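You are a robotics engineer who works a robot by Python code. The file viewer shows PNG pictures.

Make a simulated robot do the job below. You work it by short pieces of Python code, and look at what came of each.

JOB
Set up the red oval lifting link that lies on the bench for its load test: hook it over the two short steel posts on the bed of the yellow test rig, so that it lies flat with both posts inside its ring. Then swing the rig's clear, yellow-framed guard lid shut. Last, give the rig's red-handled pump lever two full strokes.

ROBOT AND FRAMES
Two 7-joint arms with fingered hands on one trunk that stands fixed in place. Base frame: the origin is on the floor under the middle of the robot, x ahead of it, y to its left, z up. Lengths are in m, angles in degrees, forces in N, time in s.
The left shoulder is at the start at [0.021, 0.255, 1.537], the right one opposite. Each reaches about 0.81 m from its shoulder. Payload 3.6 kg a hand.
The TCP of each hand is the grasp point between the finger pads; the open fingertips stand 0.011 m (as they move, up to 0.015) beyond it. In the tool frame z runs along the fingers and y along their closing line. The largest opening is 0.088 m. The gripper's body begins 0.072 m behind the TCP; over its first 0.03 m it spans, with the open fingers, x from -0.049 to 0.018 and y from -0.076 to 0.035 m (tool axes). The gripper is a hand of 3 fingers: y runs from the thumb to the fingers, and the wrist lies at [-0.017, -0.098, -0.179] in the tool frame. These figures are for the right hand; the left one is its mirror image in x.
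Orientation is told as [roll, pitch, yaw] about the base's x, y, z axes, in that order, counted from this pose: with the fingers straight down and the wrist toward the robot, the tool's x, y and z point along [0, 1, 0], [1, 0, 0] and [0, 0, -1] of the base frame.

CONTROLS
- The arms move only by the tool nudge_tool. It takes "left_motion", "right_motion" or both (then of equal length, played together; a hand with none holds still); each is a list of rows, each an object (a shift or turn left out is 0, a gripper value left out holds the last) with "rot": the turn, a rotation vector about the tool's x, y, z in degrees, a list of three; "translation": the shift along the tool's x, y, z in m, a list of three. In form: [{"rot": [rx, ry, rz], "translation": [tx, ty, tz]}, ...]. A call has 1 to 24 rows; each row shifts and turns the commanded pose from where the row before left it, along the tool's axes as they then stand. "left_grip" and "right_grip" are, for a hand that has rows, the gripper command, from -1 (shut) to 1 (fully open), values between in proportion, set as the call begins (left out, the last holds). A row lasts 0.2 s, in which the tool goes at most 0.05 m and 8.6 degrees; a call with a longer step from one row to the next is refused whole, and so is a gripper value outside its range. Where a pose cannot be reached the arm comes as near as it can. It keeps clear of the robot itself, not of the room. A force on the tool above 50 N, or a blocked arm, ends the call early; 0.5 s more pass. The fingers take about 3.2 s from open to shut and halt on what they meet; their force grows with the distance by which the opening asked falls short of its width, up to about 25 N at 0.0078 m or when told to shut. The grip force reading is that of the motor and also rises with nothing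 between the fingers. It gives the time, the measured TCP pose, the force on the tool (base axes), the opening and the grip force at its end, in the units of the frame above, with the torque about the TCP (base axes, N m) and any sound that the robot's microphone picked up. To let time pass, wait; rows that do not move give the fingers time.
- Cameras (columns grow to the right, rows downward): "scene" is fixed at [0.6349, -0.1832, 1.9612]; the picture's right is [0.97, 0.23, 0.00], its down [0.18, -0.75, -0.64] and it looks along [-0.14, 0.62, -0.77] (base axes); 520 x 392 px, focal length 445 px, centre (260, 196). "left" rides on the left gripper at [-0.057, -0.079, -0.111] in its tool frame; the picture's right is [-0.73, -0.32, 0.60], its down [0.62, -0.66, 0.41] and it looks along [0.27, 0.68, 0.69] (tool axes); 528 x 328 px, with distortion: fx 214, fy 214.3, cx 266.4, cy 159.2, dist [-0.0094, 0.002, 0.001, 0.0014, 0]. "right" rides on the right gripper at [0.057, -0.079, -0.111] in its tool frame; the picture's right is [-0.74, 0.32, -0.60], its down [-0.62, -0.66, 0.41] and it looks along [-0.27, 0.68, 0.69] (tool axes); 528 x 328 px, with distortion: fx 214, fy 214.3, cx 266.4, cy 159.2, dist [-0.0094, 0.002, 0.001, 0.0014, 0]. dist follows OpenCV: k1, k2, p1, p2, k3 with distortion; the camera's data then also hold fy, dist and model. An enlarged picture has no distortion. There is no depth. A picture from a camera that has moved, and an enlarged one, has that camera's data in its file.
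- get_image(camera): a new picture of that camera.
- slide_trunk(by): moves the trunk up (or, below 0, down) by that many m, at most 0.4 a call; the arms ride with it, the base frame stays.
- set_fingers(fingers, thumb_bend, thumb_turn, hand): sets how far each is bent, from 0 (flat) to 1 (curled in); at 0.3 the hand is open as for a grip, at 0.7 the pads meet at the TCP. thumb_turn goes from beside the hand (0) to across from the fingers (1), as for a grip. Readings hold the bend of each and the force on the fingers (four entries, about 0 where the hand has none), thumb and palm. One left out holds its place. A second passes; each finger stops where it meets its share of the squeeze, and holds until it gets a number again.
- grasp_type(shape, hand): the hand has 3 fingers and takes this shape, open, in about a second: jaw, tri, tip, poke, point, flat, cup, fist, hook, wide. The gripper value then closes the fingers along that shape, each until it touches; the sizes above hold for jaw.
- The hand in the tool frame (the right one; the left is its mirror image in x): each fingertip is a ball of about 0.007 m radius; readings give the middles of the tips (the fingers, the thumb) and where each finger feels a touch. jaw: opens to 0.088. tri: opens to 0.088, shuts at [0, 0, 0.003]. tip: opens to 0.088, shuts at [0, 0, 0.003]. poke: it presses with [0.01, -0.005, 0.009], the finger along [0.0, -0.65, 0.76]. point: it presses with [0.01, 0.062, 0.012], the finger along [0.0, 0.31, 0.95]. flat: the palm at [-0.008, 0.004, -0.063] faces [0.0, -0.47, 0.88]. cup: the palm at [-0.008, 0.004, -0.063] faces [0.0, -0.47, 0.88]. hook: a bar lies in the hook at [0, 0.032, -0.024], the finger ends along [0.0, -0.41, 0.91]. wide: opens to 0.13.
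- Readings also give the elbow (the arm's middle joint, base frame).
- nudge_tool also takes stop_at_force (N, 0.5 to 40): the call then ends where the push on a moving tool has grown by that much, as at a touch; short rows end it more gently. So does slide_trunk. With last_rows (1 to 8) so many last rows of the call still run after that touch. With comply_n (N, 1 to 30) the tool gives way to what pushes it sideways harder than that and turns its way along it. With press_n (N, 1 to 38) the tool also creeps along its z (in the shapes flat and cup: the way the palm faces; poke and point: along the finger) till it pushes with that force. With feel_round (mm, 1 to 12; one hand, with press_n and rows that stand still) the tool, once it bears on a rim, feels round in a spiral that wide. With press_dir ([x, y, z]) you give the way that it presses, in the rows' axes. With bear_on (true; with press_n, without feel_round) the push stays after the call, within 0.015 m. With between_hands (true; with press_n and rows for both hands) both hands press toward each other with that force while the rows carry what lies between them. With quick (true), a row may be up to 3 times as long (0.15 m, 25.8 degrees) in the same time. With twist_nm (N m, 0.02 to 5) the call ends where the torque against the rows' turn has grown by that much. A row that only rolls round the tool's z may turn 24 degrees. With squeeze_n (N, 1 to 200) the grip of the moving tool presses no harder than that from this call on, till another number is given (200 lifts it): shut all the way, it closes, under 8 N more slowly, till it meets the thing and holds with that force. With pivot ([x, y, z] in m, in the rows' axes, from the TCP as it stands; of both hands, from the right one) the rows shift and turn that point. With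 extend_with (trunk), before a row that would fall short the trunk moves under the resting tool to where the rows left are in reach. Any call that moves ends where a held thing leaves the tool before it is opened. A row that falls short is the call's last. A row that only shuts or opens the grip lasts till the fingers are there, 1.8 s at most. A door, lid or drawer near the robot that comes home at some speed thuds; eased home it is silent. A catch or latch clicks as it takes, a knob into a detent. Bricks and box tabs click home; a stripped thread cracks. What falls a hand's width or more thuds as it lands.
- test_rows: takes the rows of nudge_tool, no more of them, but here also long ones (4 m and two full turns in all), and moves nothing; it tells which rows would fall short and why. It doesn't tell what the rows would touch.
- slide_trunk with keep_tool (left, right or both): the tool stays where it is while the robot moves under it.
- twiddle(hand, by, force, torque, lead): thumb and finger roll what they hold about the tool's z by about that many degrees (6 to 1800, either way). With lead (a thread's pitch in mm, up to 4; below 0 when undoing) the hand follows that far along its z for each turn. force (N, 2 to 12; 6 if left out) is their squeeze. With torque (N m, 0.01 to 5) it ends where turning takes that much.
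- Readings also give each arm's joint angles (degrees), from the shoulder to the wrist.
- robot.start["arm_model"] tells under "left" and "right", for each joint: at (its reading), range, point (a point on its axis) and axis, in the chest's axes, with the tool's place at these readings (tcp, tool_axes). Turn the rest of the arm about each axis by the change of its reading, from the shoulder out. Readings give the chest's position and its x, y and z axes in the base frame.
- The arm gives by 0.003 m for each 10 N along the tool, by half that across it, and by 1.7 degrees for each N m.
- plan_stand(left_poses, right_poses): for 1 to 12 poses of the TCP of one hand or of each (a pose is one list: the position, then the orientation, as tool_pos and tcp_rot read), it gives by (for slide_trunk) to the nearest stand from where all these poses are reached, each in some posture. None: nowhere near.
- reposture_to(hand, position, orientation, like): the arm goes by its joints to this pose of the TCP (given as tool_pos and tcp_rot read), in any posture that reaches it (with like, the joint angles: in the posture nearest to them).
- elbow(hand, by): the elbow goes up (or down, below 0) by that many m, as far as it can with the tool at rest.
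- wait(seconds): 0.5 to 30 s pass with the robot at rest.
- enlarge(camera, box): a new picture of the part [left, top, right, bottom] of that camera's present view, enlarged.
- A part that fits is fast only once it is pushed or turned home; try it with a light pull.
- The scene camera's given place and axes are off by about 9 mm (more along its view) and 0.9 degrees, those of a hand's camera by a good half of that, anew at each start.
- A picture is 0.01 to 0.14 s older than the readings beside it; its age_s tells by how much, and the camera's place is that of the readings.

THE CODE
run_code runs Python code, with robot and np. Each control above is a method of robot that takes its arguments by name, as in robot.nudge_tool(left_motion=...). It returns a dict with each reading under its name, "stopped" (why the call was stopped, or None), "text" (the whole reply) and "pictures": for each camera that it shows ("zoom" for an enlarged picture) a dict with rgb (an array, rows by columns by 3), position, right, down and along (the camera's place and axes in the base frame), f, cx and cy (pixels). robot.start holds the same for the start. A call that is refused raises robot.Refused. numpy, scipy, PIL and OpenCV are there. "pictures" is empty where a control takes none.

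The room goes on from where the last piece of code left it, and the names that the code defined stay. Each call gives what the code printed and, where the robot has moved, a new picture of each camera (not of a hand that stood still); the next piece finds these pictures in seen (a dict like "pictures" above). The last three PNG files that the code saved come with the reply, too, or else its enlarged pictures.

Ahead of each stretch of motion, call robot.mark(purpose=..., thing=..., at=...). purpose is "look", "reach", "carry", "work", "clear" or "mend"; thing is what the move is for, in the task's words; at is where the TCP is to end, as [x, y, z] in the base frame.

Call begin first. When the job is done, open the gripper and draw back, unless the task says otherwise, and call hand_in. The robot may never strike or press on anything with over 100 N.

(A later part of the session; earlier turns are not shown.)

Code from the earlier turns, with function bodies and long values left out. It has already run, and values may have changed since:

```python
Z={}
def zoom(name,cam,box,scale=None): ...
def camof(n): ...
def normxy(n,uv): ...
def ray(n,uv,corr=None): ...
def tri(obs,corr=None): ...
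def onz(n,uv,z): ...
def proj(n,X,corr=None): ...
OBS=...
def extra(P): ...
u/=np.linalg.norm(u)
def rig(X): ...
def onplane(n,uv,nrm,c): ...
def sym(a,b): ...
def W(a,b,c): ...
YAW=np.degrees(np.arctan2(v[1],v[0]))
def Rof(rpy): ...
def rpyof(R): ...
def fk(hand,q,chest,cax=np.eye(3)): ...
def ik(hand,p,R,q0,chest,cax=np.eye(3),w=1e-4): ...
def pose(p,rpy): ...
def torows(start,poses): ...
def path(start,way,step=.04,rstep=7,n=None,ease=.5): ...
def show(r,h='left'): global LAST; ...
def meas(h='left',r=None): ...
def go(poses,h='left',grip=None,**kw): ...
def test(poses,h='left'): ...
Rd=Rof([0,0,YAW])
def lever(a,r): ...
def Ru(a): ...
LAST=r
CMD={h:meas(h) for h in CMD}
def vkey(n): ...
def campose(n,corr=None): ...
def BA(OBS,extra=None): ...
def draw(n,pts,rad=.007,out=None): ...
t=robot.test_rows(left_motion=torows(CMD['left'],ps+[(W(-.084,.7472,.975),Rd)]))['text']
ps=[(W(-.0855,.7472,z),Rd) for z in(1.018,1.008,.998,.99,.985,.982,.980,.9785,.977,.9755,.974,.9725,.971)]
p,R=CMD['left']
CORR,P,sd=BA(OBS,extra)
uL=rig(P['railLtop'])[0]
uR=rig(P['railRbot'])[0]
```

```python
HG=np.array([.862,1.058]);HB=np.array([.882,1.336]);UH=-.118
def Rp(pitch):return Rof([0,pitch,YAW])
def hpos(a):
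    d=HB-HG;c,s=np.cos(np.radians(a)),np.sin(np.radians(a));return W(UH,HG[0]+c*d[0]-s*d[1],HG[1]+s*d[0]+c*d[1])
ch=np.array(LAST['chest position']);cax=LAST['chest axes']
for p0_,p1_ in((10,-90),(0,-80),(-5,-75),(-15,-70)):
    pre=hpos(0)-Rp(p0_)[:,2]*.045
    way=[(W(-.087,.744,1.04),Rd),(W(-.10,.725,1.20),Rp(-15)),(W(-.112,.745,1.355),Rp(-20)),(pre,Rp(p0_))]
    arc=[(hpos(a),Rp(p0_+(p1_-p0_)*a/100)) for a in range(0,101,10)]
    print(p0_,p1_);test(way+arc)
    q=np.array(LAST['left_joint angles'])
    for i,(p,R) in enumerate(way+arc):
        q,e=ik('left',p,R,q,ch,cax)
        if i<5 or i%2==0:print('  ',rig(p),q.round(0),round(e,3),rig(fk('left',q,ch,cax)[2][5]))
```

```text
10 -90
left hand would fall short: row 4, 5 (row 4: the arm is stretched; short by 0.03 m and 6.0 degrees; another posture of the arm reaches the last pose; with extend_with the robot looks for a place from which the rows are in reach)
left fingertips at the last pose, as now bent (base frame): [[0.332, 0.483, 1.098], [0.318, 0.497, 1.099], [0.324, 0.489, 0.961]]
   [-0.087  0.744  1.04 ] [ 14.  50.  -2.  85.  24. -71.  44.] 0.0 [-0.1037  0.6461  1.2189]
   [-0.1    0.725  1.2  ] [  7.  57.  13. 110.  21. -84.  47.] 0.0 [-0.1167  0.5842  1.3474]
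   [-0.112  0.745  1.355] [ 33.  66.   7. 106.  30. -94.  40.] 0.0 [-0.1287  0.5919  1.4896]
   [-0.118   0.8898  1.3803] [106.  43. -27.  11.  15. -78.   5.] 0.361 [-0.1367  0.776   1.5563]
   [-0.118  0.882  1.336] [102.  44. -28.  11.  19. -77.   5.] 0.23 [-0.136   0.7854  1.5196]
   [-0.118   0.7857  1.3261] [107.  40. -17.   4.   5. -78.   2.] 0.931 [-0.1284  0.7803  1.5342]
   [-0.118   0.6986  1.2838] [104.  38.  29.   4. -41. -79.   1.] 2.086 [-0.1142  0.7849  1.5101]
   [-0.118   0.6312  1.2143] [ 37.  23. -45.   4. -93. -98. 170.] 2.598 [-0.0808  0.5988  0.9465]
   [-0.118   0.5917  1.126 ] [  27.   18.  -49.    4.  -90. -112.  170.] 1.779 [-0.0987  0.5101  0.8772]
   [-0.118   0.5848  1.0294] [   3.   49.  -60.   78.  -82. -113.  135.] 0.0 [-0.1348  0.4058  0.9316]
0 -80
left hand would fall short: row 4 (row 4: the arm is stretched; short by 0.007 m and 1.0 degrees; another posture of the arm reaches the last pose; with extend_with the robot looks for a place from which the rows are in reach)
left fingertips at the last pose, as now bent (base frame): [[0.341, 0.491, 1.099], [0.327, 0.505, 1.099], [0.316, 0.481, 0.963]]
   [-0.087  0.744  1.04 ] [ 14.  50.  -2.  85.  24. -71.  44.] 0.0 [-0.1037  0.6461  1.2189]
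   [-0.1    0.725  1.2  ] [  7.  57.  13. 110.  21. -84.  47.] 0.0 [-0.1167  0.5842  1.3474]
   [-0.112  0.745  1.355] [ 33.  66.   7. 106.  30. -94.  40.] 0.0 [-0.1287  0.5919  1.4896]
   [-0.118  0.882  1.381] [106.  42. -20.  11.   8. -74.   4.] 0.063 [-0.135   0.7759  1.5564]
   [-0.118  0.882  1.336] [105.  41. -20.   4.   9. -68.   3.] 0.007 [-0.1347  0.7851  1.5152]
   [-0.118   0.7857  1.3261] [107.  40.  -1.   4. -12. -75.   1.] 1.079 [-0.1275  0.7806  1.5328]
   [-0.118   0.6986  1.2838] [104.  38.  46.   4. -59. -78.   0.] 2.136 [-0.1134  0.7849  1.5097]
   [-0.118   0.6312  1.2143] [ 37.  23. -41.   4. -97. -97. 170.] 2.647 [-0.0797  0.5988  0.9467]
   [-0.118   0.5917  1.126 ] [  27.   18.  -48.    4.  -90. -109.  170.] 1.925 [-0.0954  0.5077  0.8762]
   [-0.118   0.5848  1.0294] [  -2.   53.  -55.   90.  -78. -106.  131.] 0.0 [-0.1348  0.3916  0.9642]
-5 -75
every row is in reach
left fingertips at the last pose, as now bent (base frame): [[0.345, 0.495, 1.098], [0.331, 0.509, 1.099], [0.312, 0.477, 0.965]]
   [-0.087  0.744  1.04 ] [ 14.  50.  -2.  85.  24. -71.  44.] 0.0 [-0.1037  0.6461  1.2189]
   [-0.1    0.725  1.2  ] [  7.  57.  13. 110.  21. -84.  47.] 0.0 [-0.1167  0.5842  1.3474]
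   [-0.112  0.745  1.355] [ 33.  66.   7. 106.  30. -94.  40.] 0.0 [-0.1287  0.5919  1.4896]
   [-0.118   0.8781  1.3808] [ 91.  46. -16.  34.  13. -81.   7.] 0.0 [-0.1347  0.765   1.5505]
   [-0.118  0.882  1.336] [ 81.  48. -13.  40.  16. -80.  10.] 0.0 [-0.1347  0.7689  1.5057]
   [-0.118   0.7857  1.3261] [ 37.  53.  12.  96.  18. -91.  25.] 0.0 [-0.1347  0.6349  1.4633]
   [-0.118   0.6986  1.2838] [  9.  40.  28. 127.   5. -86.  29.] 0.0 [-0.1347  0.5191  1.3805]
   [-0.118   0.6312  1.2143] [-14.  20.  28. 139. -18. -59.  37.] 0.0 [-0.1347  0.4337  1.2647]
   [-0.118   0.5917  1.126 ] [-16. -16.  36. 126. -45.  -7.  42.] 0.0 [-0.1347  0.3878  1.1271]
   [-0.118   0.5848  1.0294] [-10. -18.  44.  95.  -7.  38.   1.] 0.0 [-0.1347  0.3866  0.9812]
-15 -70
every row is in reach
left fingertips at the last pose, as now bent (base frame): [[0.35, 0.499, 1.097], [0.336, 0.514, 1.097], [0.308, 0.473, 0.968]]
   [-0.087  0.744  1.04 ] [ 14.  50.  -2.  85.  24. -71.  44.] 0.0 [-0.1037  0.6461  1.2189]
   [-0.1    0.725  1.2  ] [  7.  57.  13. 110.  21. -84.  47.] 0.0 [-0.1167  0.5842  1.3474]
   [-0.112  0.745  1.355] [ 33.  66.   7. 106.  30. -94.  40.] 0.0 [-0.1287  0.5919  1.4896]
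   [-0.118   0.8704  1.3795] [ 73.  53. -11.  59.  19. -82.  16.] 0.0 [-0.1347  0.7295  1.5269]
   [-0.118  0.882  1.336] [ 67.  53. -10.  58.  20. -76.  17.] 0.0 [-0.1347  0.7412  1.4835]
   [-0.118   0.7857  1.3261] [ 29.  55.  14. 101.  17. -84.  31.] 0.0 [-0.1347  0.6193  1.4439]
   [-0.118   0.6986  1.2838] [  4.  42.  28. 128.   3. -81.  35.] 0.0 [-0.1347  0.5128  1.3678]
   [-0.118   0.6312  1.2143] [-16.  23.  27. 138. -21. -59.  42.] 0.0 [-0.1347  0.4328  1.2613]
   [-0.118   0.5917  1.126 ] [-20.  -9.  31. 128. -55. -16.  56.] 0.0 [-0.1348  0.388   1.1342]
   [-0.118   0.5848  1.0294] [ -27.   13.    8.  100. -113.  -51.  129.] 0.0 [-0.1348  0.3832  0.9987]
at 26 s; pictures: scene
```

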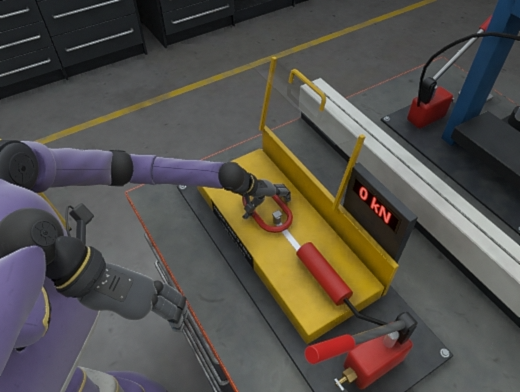

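```python
PT0=-14
pre=hpos(0)-Rp(PT0)[:,2]*.047
up=[(W(-.085,.7476,.99),Rd),(W(-.085,.747,1.012),Rd),(W(-.086,.745,1.035),Rd)]
ps=path(up[-1],[(W(-.10,.722,1.20),Rp(-14)),(W(-.108,.730,1.32),Rp(-20)),(W(-.114,.785,1.385),Rp(-18)),(pre,Rp(PT0))],n=15)
print(np.array([rig(p) for p,_ in ps]))
t=robot.test_rows(left_motion=torows(CMD['left'],up+ps+[(hpos(0),Rp(PT0))]))['text'];print(t)
if t.startswith('every'):
    robot.mark(purpose='clear',thing='red oval lifting link',at=up[-1][0].tolist())
    r=go(up)
    if not r['stopped']:
        robot.mark(purpose='reach',thing='guard lid',at=hpos(0).tolist())
        r=go(ps,grip=-.35)
        zoom('l_h1','left',[130,20,460,328],2)
        zoom('s_h1','scene',[245,25,375,150],2)
        zoom('s_p1','scene',[225,170,315,240],2)
        for n in('l_h1','s_h1'):draw(n,[hpos(0)+u*k for k in(-.05,0,.05)]+[W(-.1836,.8773,1.3),W(-.053,.8773,1.3),W(.0652,.9045,1.295)],.002)
```

```text
[[-0.0878  0.7406  1.0529]
 [-0.0904  0.7354  1.076 ]
 [-0.0935  0.7303  1.1036]
 [-0.0967  0.7259  1.1349]
 [-0.0992  0.7229  1.1691]
 [-0.1     0.722   1.2053]
 [-0.1012  0.7232  1.2443]
 [-0.1039  0.7259  1.2834]
 [-0.1078  0.7298  1.3188]
 [-0.1111  0.7451  1.3544]
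 [-0.1131  0.7723  1.3813]
 [-0.115   0.7983  1.385 ]
 [-0.1164  0.8248  1.3845]
 [-0.1173  0.8498  1.3833]
 [-0.118   0.8706  1.3816]]
every row is in reach
left fingertips at the last pose, as now bent (base frame): [[0.598, 0.742, 1.361], [0.584, 0.756, 1.361], [0.495, 0.655, 1.329]]
t 27.1 stopped None | rig [-0.0851  0.7432  1.0356]
   t: 27.1
   left_tool_pos: [0.4683, 0.5833, 1.0356]
   left_tcp_rot: [0.0, 0.2, 44.3]
   left_contact_force: [-0.5, 0.6, 0.1]
   left_wrist_torque: [0.0, -0.02, 0.02]
   left_width: 0.1246
   left_finger_force: 0.2
   left_shape: wide
   left_bend: [0.17, 0.0, 1.0]
   left_finger forces: [0.1, 0.0, 0.0, 0.1, 0.0, 0.0]
   left_fingertips: [[-0.0093, 0.0692, -0.0093], [0.0099, 0.068, -0.0091], [0.0003, -0.0703, -0.0101]]
   left_joint angles: [13.2, 49.5, -1.2, 85.6, 24.1, -71.1, 44.1]
   left_elbow: [0.097, 0.4902, 1.1961]
   left joints allow a turn about the tool's z of: [90.0, -100.0]
   trunk travel left (down, up): [-0.528, 0.23]
   chest position: [0.0089, 0.0026, 1.387]
   chest axes: [[0.9998, 0.0, -0.0191], [0.0, 1.0, -0.0014], [0.0191, 0.0014, 0.9998]]
err [ 0.0009 -0.0018  0.0006]
t 30.8 stopped None | rig [-0.1157  0.8705  1.3829]
   t: 30.8
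   left_tool_pos: [0.5373, 0.6946, 1.3829]
   left_tcp_rot: [0.1, -14.0, 44.2]
   left_contact_force: [-0.7, 0.6, -0.6]
   left_wrist_torque: [-0.01, 0.03, 0.02]
   left_width: 0.0407
   left_finger_force: 0.1
   left_shape: wide
   left_bend: [0.51, 0.52, 1.0]
   left_finger forces: [0.1, 0.0, 0.1, 0.0, 0.0, 0.0]
   left_fingertips: [[-0.0102, 0.0287, 0.0033], [0.0097, 0.0286, 0.0043], [0.0003, -0.0289, 0.0033]]
   left_joint angles: [75.9, 55.5, -18.5, 58.6, 23.9, -82.0, 17.5]
   left_elbow: [0.2134, 0.5057, 1.3648]
   left joints allow a turn about the tool's z of: [50.0, -60.0]
   trunk travel left (down, up): [-0.528, 0.23]
   chest position: [0.0092, 0.0029, 1.3871]
   chest axes: [[0.9998, 0.0, -0.0193], [0.0, 1.0, -0.0016], [0.0193, 0.0016, 0.9998]]
err [ 0.0023 -0.0001  0.0013]
l_h1 (328, 528, 3) {'position': [0.5032, 0.5834, 1.4716], 'right': [0.3936, -0.6401, -0.6598], 'down': [-0.8273, 0.0664, -0.5578], 'along': [0.4009, 0.7654, -0.5035], 'f': 226.5, 'cx': 236.6, 'cy': 148.6, 'age_s': 0.032}
s_h1 (392, 520, 3) {'position': [0.6349, -0.1832, 1.9612], 'right': [0.9739, 0.2268, 0.0], 'down': [0.1751, -0.7519, -0.6356], 'along': [-0.1441, 0.6191, -0.772], 'f': 1396.7, 'cx': 103.2, 'cy': 536.3, 'age_s': 0.069}
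s_p1 (392, 520, 3) {'position': [0.6349, -0.1832, 1.9612], 'right': [0.9739, 0.2268, 0.0], 'down': [0.1751, -0.7519, -0.6356], 'along': [-0.1441, 0.6191, -0.772], 'f': 2494.1, 'cx': 204.0, 'cy': 145.6, 'age_s': 0.069}
at 31 s; pictures: scene, left, s_p1.png, l_h1.png, s_h1.png
```

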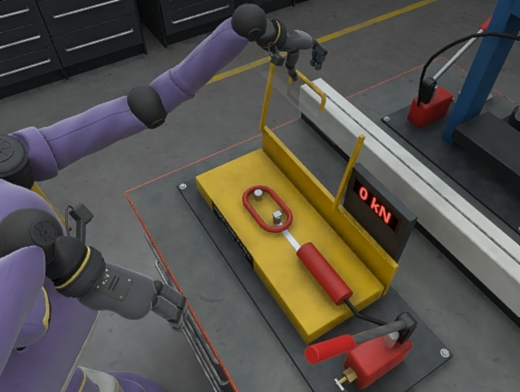

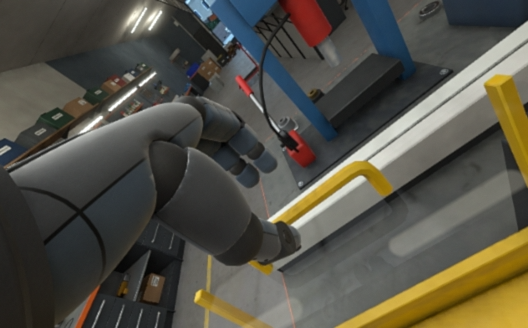

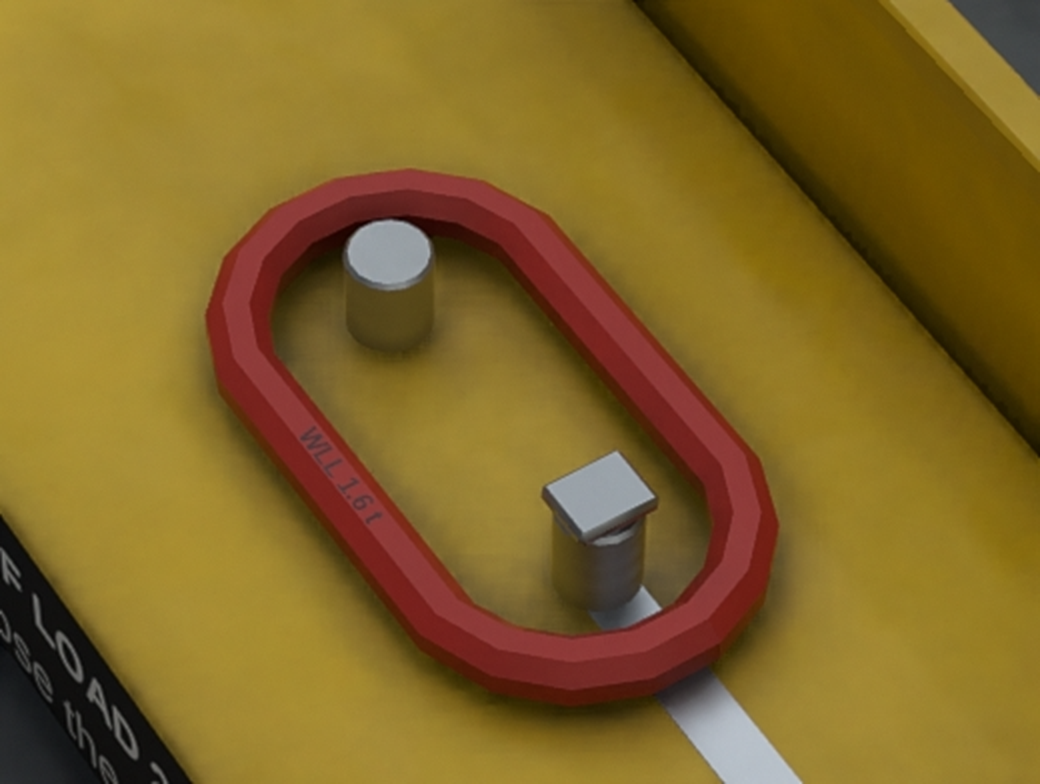

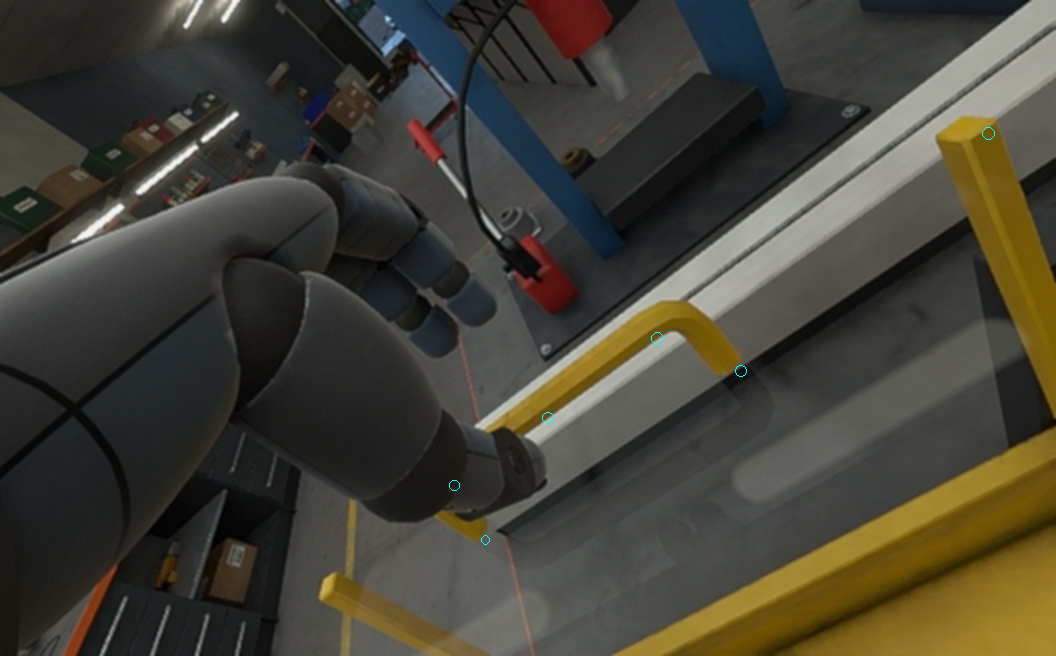

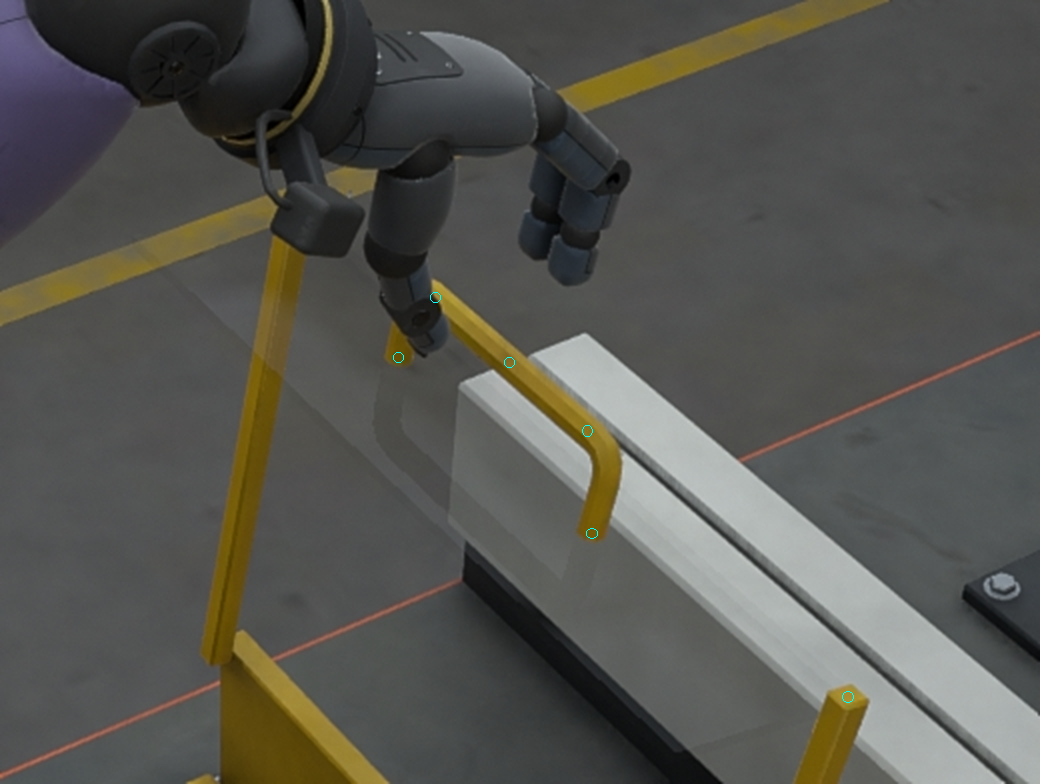

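```python
OBS['railRtop']=[('s_handle',(910,680)),('l_h1',(968,129))]
OBS['railLtop']+=[('l_h1',(329,586))]
OBS['railLeg']=[('s_handle',(606,484)),('l_h1',(732,365))]
def extra2(P):return extra(P)+[(P['railLtop'][2]-P['railRtop'][2])/.001,(P['railRtop']-P['railRbot'])@u/.002]
CORR,P,sd=BA(OBS,extra2)
for c in('scene','left','right'):print(c,CORR[c][:3],np.degrees(CORR[c][3:]))
for k in P:print(k,rig(P[k]),sd[k],np.array(tri(OBS[k])[1]))
def tri_vz(obs):
    A=[];b=[]
    for n,uv in obs:
        o,d=ray(n,uv);o=rig(o)[1:];d=rig(d)[1:];nn=np.array([-d[1],d[0]])/np.linalg.norm(d);A.append(nn);b.append(nn@o)
    print(np.array(A),np.array(b));return np.linalg.lstsq(np.array(A),np.array(b),rcond=None)[0]
print(tri_vz([('l_h1',(560,395)),('l_h1',(640,334)),('s_handle',(500,280))]))
uL=rig(P['railLtop'])[0];uR=rig(P['railRtop'])[0];um=(uL+uR)/2;print(um)
print('railLbot',rig(onplane('s_handle',(158,635),u,uL)))
sym((375,277),(606,484));sym((405,180),(618,352));sym((405,217),(597,385))
print(*tri([('s_handle',(622,385)),('l_h1',(686,318))]),rig(tri([('s_handle',(622,385)),('l_h1',(686,318))])[0]))
```

```text
cost 31.16433633962146 83
scene [ 0.0019 -0.0037 -0.0239] [ 0.5999 -0.3199  0.2767]
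left [0.0002 0.0039 0.0024] [-0.2739 -0.3107  0.2336]
right [-0.0004 -0.0003 -0.0038] [0.1551 0.0081 0.0837]
postA [-0.1352  0.7487  0.9963] [0.002  0.0019 0.0034] [0.0002 0.0004 0.0004]
postB [-0.0353  0.7487  1.0035] [0.0019 0.0018 0.0031] [0.0002 0.0006 0.0004 0.0002]
boltFR [0.4753 0.5951 0.916 ] [0.0029 0.0022 0.0042] [0.0006 0.0003 0.0009]
boltBR [0.4752 0.901  0.916 ] [0.0031 0.0026 0.0042] [0.0001 0.0001]
piston [0.4049 0.759  1.0562] [0.0021 0.0021 0.0033] [0.0007 0.0009 0.0006]
leverEnd [0.4063 0.5191 1.2807] [0.0021 0.0019 0.003 ] [0.0001 0.0001]
valve [0.4035 0.6224 0.9502] [0.0021 0.002  0.0034] [0.0002 0.0003 0.     0.0005]
bedFR [0.283  0.6311 0.9688] [0.0019 0.0018 0.003 ] [0.0006 0.0005 0.0003 0.0003 0.0004 0.0004]
railLtop [-0.3047  0.9076  1.2949] [0.0021 0.003  0.0031] [0.0011 0.0001 0.0011]
railRbot [0.0648 0.8605 1.058 ] [0.0022 0.0025 0.0033] [0.0014 0.0001 0.0016 0.0008]
wallR [0.2828 0.8807 1.0577] [0.0029 0.0025 0.0041] [0.0019 0.0006 0.0016]
k1 [0.1481 0.4671 0.915 ] [0.0019 0.0018 0.0031] [0.0004 0.0005 0.0003 0.0006 0.0003]
k2 [0.243  0.4671 0.9153] [0.0019 0.0018 0.0031] [0.0007 0.0005 0.0005 0.0004 0.0011 0.0007]
k3 [0.1483 0.5525 0.9151] [0.0019 0.0018 0.0031] [0.001  0.0016 0.0003 0.0014 0.0006 0.0002]
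k4 [0.2438 0.5527 0.9147] [0.0019 0.0018 0.0031] [0.0004 0.0003 0.0005 0.0003 0.0006 0.0013]
railRtop [0.0643 0.9077 1.2948] [0.0023 0.002  0.0031] [0.0012 0.0012]
railLeg [-0.0543  0.8796  1.2996] [0.0023 0.003  0.004 ] [0.0001 0.0001]
[[0.7451 0.667 ]
 [0.7427 0.6696]
 [0.7529 0.6581]] [1.5508 1.5529 1.5436]
[0.7552 1.4814]
-0.1202219179365144
railLbot [-0.3047  0.8647  1.055 ]
0.0654948634273029 [-0.1857  0.8796  1.2989] [-0.0547  0.88    1.2992]
0.05689953514232492 [-0.1771  0.8835  1.3409] [-0.0633  0.8857  1.3428]
0.05327365141592498 [-0.1735  0.8818  1.3293] [-0.0669  0.8819  1.3294]
[0.5872 0.6607 1.335 ] [np.float64(0.0011254232337543795), np.float64(0.0011254232337544866)] [-0.0565  0.8822  1.335 ]
at 31 s; pictures: none, as the robot has not moved
```

```python
HG=np.array([.863,1.056]);HB=np.array([.8835,1.335]);UH=-.120
robot.mark(purpose='reach',thing='guard lid',at=hpos(0).tolist())
gp=hpos(0)+Rp(PT0)[:,2]*.001
r=go(path(CMD['left'],[(gp,Rp(PT0))],n=4),grip=-.55)
if not r['stopped']:
    r=go([(gp,Rp(PT0))]*8,grip=-1,squeeze_n=12)
zoom('l_h2','left',[190,110,400,280],2)
zoom('s_h2','scene',[265,45,355,125],2)
```

```text
t 31.9 stopped None | rig [-0.1188  0.8848  1.3336]
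   t: 31.9
   left_tool_pos: [0.5453, 0.7069, 1.3336]
   left_tcp_rot: [0.1, -14.0, 44.3]
   left_contact_force: [0.4, 0.4, 0.2]
   left_wrist_torque: [0.01, 0.02, 0.02]
   left_width: 0.0274
   left_finger_force: 0.0
   left_shape: wide
   left_bend: [0.57, 0.58, 1.0]
   left_finger forces: [0.0, 0.1, 0.0, 0.0, 0.0, 0.1]
   left_fingertips: [[-0.0094, 0.0205, 0.0041], [0.0102, 0.0214, 0.0029], [0.0003, -0.022, 0.0022]]
   left_joint angles: [68.8, 55.9, -16.7, 57.5, 25.1, -75.8, 19.0]
   left_elbow: [0.2054, 0.5112, 1.3438]
   left joints allow a turn about the tool's z of: [40.0, -60.0]
   trunk travel left (down, up): [-0.528, 0.23]
   chest position: [0.0095, 0.003, 1.3871]
   chest axes: [[0.9998, 0.0, -0.0196], [0.0, 1.0, -0.0017], [0.0196, 0.0017, 0.9998]]
err [ 0.0012  0.0011 -0.0004]
t 35.4 stopped None | rig [-0.1198  0.8855  1.3318]
   t: 35.4
   left_tool_pos: [0.5451, 0.7081, 1.3318]
   left_tcp_rot: [0.2, -13.7, 44.3]
   left_contact_force: [-0.1, 1.6, -1.3]
   left_mean force: [0.14, 0.47, -0.14]
   left_wrist_torque: [0.0, -0.04, 0.01]
   left_width: 0.0021
   left_finger_force: 11.8
   left_shape: wide
   left_bend: [0.7, 0.69, 1.0]
   left_finger forces: [5.9, 4.6, 0.0, 0.0, 11.1, 0.0]
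   left_fingertips: [[-0.0095, 0.0071, 0.003], [0.0103, 0.0075, 0.0024], [-0.0001, -0.0085, 0.0024]]
   left_touch: [[-0.0104, 0.007, -0.0036], [0.0102, 0.005, -0.0028], [-0.0003, -0.0039, -0.0033]]
   left_joint angles: [68.7, 55.9, -16.7, 57.7, 25.1, -76.1, 19.1]
   left_elbow: [0.2054, 0.5112, 1.3438]
   left joints allow a turn about the tool's z of: [40.0, -60.0]
   trunk travel left (down, up): [-0.528, 0.23]
   chest position: [0.0102, 0.0036, 1.3859]
   chest axes: [[0.9998, 0.0, -0.02], [0.0, 1.0, -0.0024], [0.02, 0.0024, 0.9998]]
err [ 0.0002  0.0018 -0.0022]
l_h2 (328, 528, 3) {'position': [0.5106, 0.5935, 1.42], 'right': [0.393, -0.6409, -0.6594], 'down': [-0.8294, 0.0627, -0.5552], 'along': [0.3971, 0.7651, -0.5068], 'f': 412.6, 'cx': 209.0, 'cy': 95.0, 'age_s': 0.035}
s_h2 (392, 520, 3) {'position': [0.6349, -0.1832, 1.9612], 'right': [0.9739, 0.2268, 0.0], 'down': [0.1751, -0.7519, -0.6356], 'along': [-0.1441, 0.6191, -0.772], 'f': 2182.3, 'cx': 15.0, 'cy': 739.9, 'age_s': 0.072}
at 35 s; pictures: scene, left, l_h2.png, s_h2.png
```

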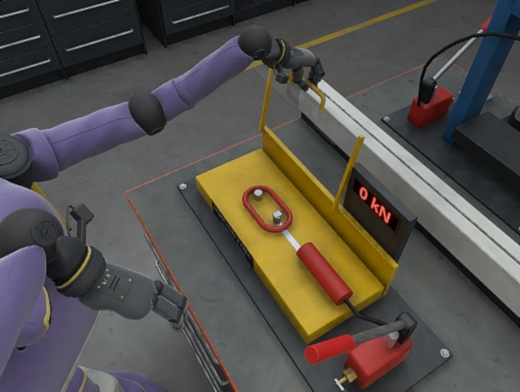

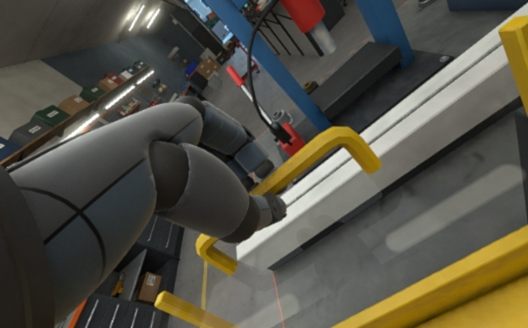

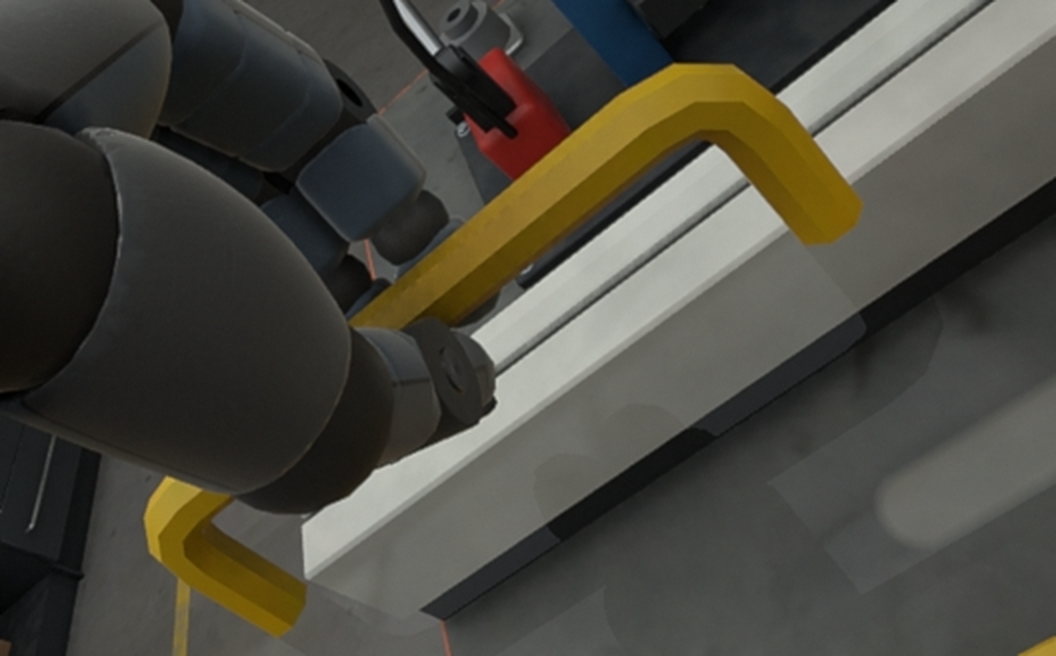

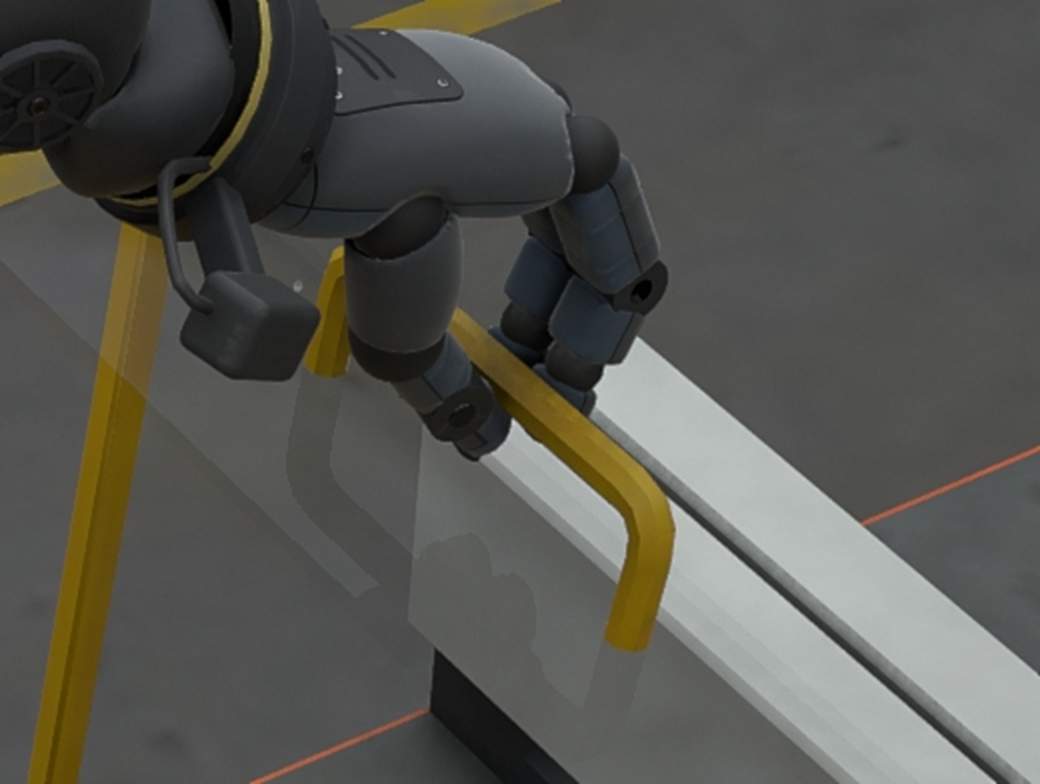

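```python
BAR=np.array([0,.001,-.007])
HB=rig(gp+Rp(PT0)@BAR)[1:];print(HB)
PT1=-66
def lidpose(a):
    R=Rp(PT0+(PT1-PT0)*a/100);return hpos(a)-R@BAR,R
A1=[2,6,11,17,23,29,35,41,46,50];A2=[53,58,64,70,76,81,86,90,93,95];A3=[96,97,98,99,100]
t=robot.test_rows(left_motion=torows(CMD['left'],[lidpose(a) for a in A1+A2+[98,101]]))['text'];print(t)
if t.startswith('every'):
    robot.mark(purpose='work',thing='guard lid',at=lidpose(100)[0].tolist())
    r=go([lidpose(a) for a in A1])
    zoom('s_h2','scene',[170,60,380,240],2)
```

```text
[0.883  1.3411]
every row is in reach
left fingertips at the last pose, as now bent (base frame): [[0.341, 0.495, 1.023], [0.327, 0.509, 1.023], [0.329, 0.497, 1.01]]
t 37.8 stopped None | rig [-0.1189  0.6652  1.2462]
   t: 37.8
   left_tool_pos: [0.3891, 0.5525, 1.2462]
   left_tcp_rot: [0.3, -39.5, 44.4]
   left_contact_force: [12.2, 4.9, -7.7]
   left_wrist_torque: [0.07, 0.02, -0.02]
   left_width: 0.0011
   left_finger_force: 12.1
   left_shape: wide
   left_bend: [0.7, 0.69, 1.0]
   left_finger forces: [6.8, 5.1, 0.1, 0.0, 13.5, 0.0]
   left_fingertips: [[-0.0095, 0.0071, 0.003], [0.0103, 0.0075, 0.0024], [-0.0013, -0.0088, 0.0029]]
   left_touch: [[-0.0102, 0.0058, -0.0013], [0.0098, 0.0043, -0.001], [-0.0003, -0.0061, -0.0023]]
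   left_joint angles: [-15.7, 46.6, 29.1, 136.3, -2.6, -76.9, 51.6]
   left_elbow: [-0.0108, 0.4905, 1.184]
   left joints allow a turn about the tool's z of: [260.0, -350.0]
   trunk travel left (down, up): [-0.528, 0.23]
   chest position: [0.0131, 0.0032, 1.384]
   chest axes: [[0.9998, -0.0003, -0.0217], [0.0002, 1.0, -0.003], [0.0217, 0.003, 0.9998]]
err [ 0.0011  0.004  -0.0024]
s_h2 (392, 520, 3) {'position': [0.6349, -0.1832, 1.9612], 'right': [0.9739, 0.2268, 0.0], 'down': [0.1751, -0.7519, -0.6356], 'along': [-0.1441, 0.6191, -0.772], 'f': 969.9, 'cx': 227.3, 'cy': 296.2, 'age_s': 0.067}
at 38 s; pictures: scene, left, s_h2.png
```

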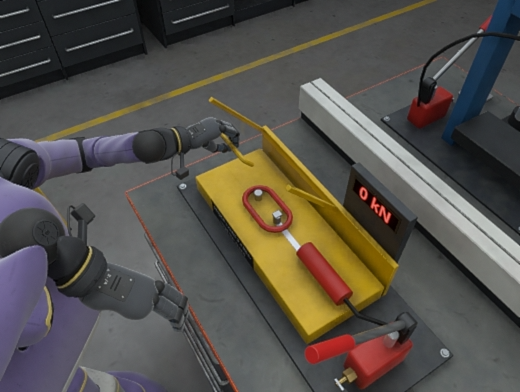

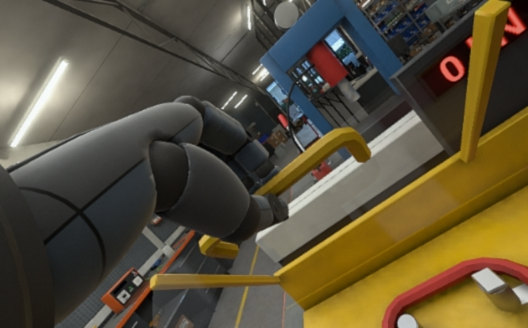

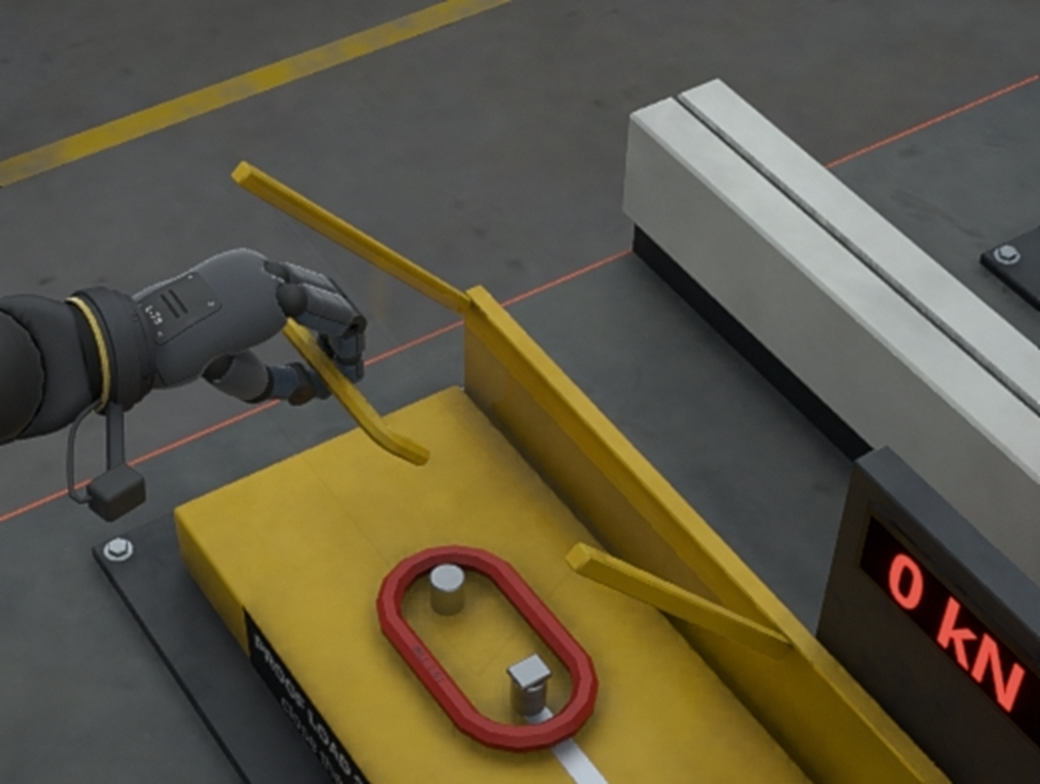

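```python
zoom('s_h3','scene',[270,170,350,225],2)
zoom('s_h4','scene',[195,88,280,145],2)
zoom('l_h3','left',[400,0,528,180],2)
a=rig(onplane('s_h2',(577,557),u,uR));b=rig(onplane('s_h2',(241,171),u,uL));print(a,b)
a0=rig(onplane('s_handle',(910,680),u,uR));b0=rig(onplane('s_handle',(252,97),u,uL));print(a0,b0)
for x in(a,b,a0,b0):print(np.linalg.norm(x[1:]-HG),np.degrees(np.arctan2(x[2]-HG[1],HG[0]-x[1])))
print(rig(np.array(LAST['left_contact_force'])))
```

```text
s_h3 (392, 520, 3) {'position': [0.6349, -0.1832, 1.9612], 'right': [0.9739, 0.2268, 0.0], 'down': [0.1751, -0.7519, -0.6356], 'along': [-0.1441, 0.6191, -0.772], 'f': 2894.9, 'cx': -65.0, 'cy': 186.2, 'age_s': 0.067}
s_h4 (392, 520, 3) {'position': [0.6349, -0.1832, 1.9612], 'right': [0.9739, 0.2268, 0.0], 'down': [0.1751, -0.7519, -0.6356], 'along': [-0.1441, 0.6191, -0.772], 'f': 2724.6, 'cx': 397.6, 'cy': 682.4, 'age_s': 0.067}
l_h3 (328, 528, 3) {'position': [0.3342, 0.42, 1.2805], 'right': [0.6101, -0.4274, -0.6672], 'down': [-0.6174, 0.2713, -0.7383], 'along': [0.4966, 0.8624, -0.0984], 'f': 386.9, 'cx': 30.4, 'cy': 290.9, 'age_s': 0.03}
[0.0643 0.7069 1.2364] [-0.3047  0.7067  1.2381]
[0.0643 0.9067 1.294 ] [-0.3047  0.9064  1.2949]
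0.2385575817181577 49.12516139371681
0.23996812480384097 49.36945599531486
0.24194036425178084 100.41008828279533
0.2427839161397795 100.29406986142232
[ 5.1    12.1178 -7.7   ]
at 38 s; pictures: s_h3.png, s_h4.png, l_h3.png
```

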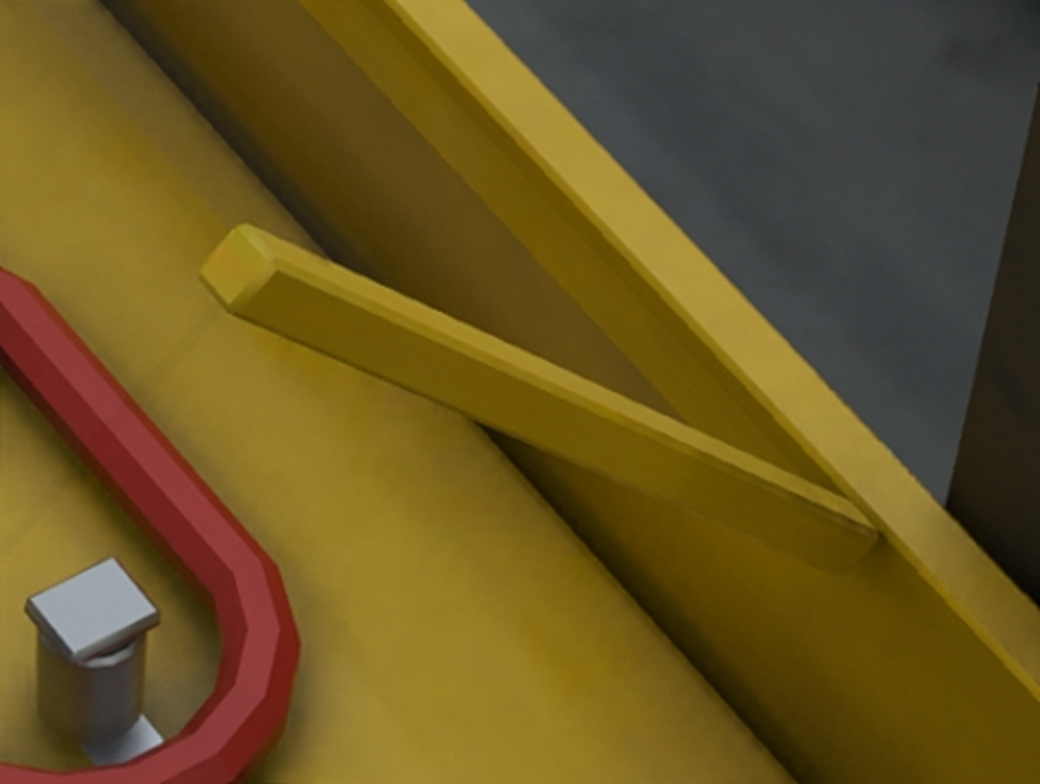

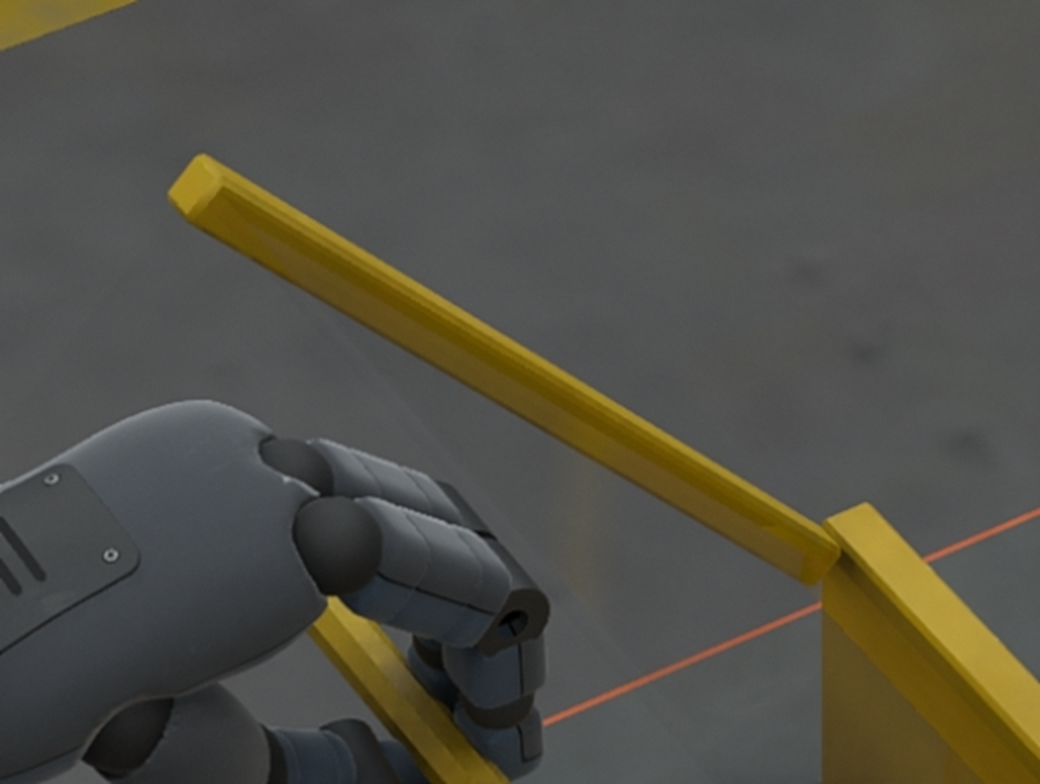

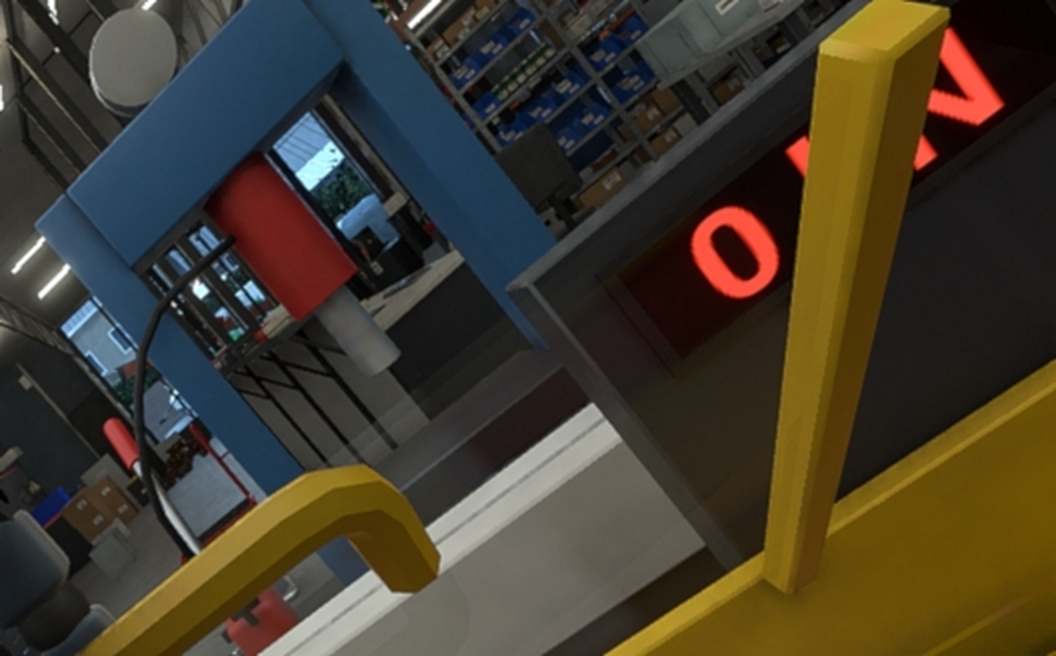

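```python
HG=np.array([.867,1.056]);BAR=np.array([0,.0005,-.006])
def lid2(ang,rad=.2822):
    R=Rp(-40+(PT1+40)*(49.2-ang)/49.2);b=np.radians(ang-5.8)
    return W(-.118,HG[0]-rad*np.cos(b),HG[1]+rad*np.sin(b))-R@BAR,R
robot.mark(purpose='work',thing='guard lid',at=lid2(0)[0].tolist())
r=go([lid2(a) for a in(47,42,36,30,24,18,13,9,6,4)])
F=rig(np.array(r['left_contact_force']));print(F)
if not r['stopped'] and np.linalg.norm(F)<12:
    r=go([lid2(a) for a in(3,2,1.2,.5,0,-.5,-1,-1.5)],stop_at_force=5)
zoom('s_h2','scene',[170,110,380,290],2)
```

```text
t 40.4 stopped None | rig [-0.1207  0.5948  1.0492]
   t: 40.4
   left_tool_pos: [0.3378, 0.5042, 1.0492]
   left_tcp_rot: [0.5, -64.1, 43.9]
   left_contact_force: [11.5, 5.6, -0.5]
   left_wrist_torque: [0.0, -0.01, 0.01]
   left_width: 0.0013
   left_finger_force: 12.1
   left_shape: wide
   left_bend: [0.7, 0.71, 1.0]
   left_finger forces: [6.0, 4.4, 0.0, 0.0, 10.0, 0.0]
   left_fingertips: [[-0.0095, 0.0071, 0.003], [0.0103, 0.0075, 0.0024], [-0.0021, -0.0074, 0.0027]]
   left_touch: [[-0.0095, 0.0062, -0.0039], [0.0101, 0.0063, -0.0038], [-0.0019, -0.0046, -0.0051]]
   left_joint angles: [-29.5, 14.3, 10.8, 109.6, -98.7, -43.8, 115.5]
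   left_elbow: [-0.1015, 0.3384, 1.1131]
   left joints allow a turn about the tool's z of: [100.0, -50.0]
   trunk travel left (down, up): [-0.528, 0.23]
   chest position: [0.0103, 0.0019, 1.3858]
   chest axes: [[0.9998, -0.0001, -0.0201], [0.0, 1.0, -0.0017], [0.0201, 0.0017, 0.9998]]
err [-0.0027  0.0047  0.0052]
[ 4.11   12.1127 -0.5   ]
s_h2 (392, 520, 3) {'position': [0.6349, -0.1832, 1.9612], 'right': [0.9739, 0.2268, 0.0], 'down': [0.1751, -0.7519, -0.6356], 'along': [-0.1441, 0.6191, -0.772], 'f': 969.9, 'cx': 227.3, 'cy': 187.3, 'age_s': 0.098}
at 40 s; pictures: scene, left, s_h2.png
```

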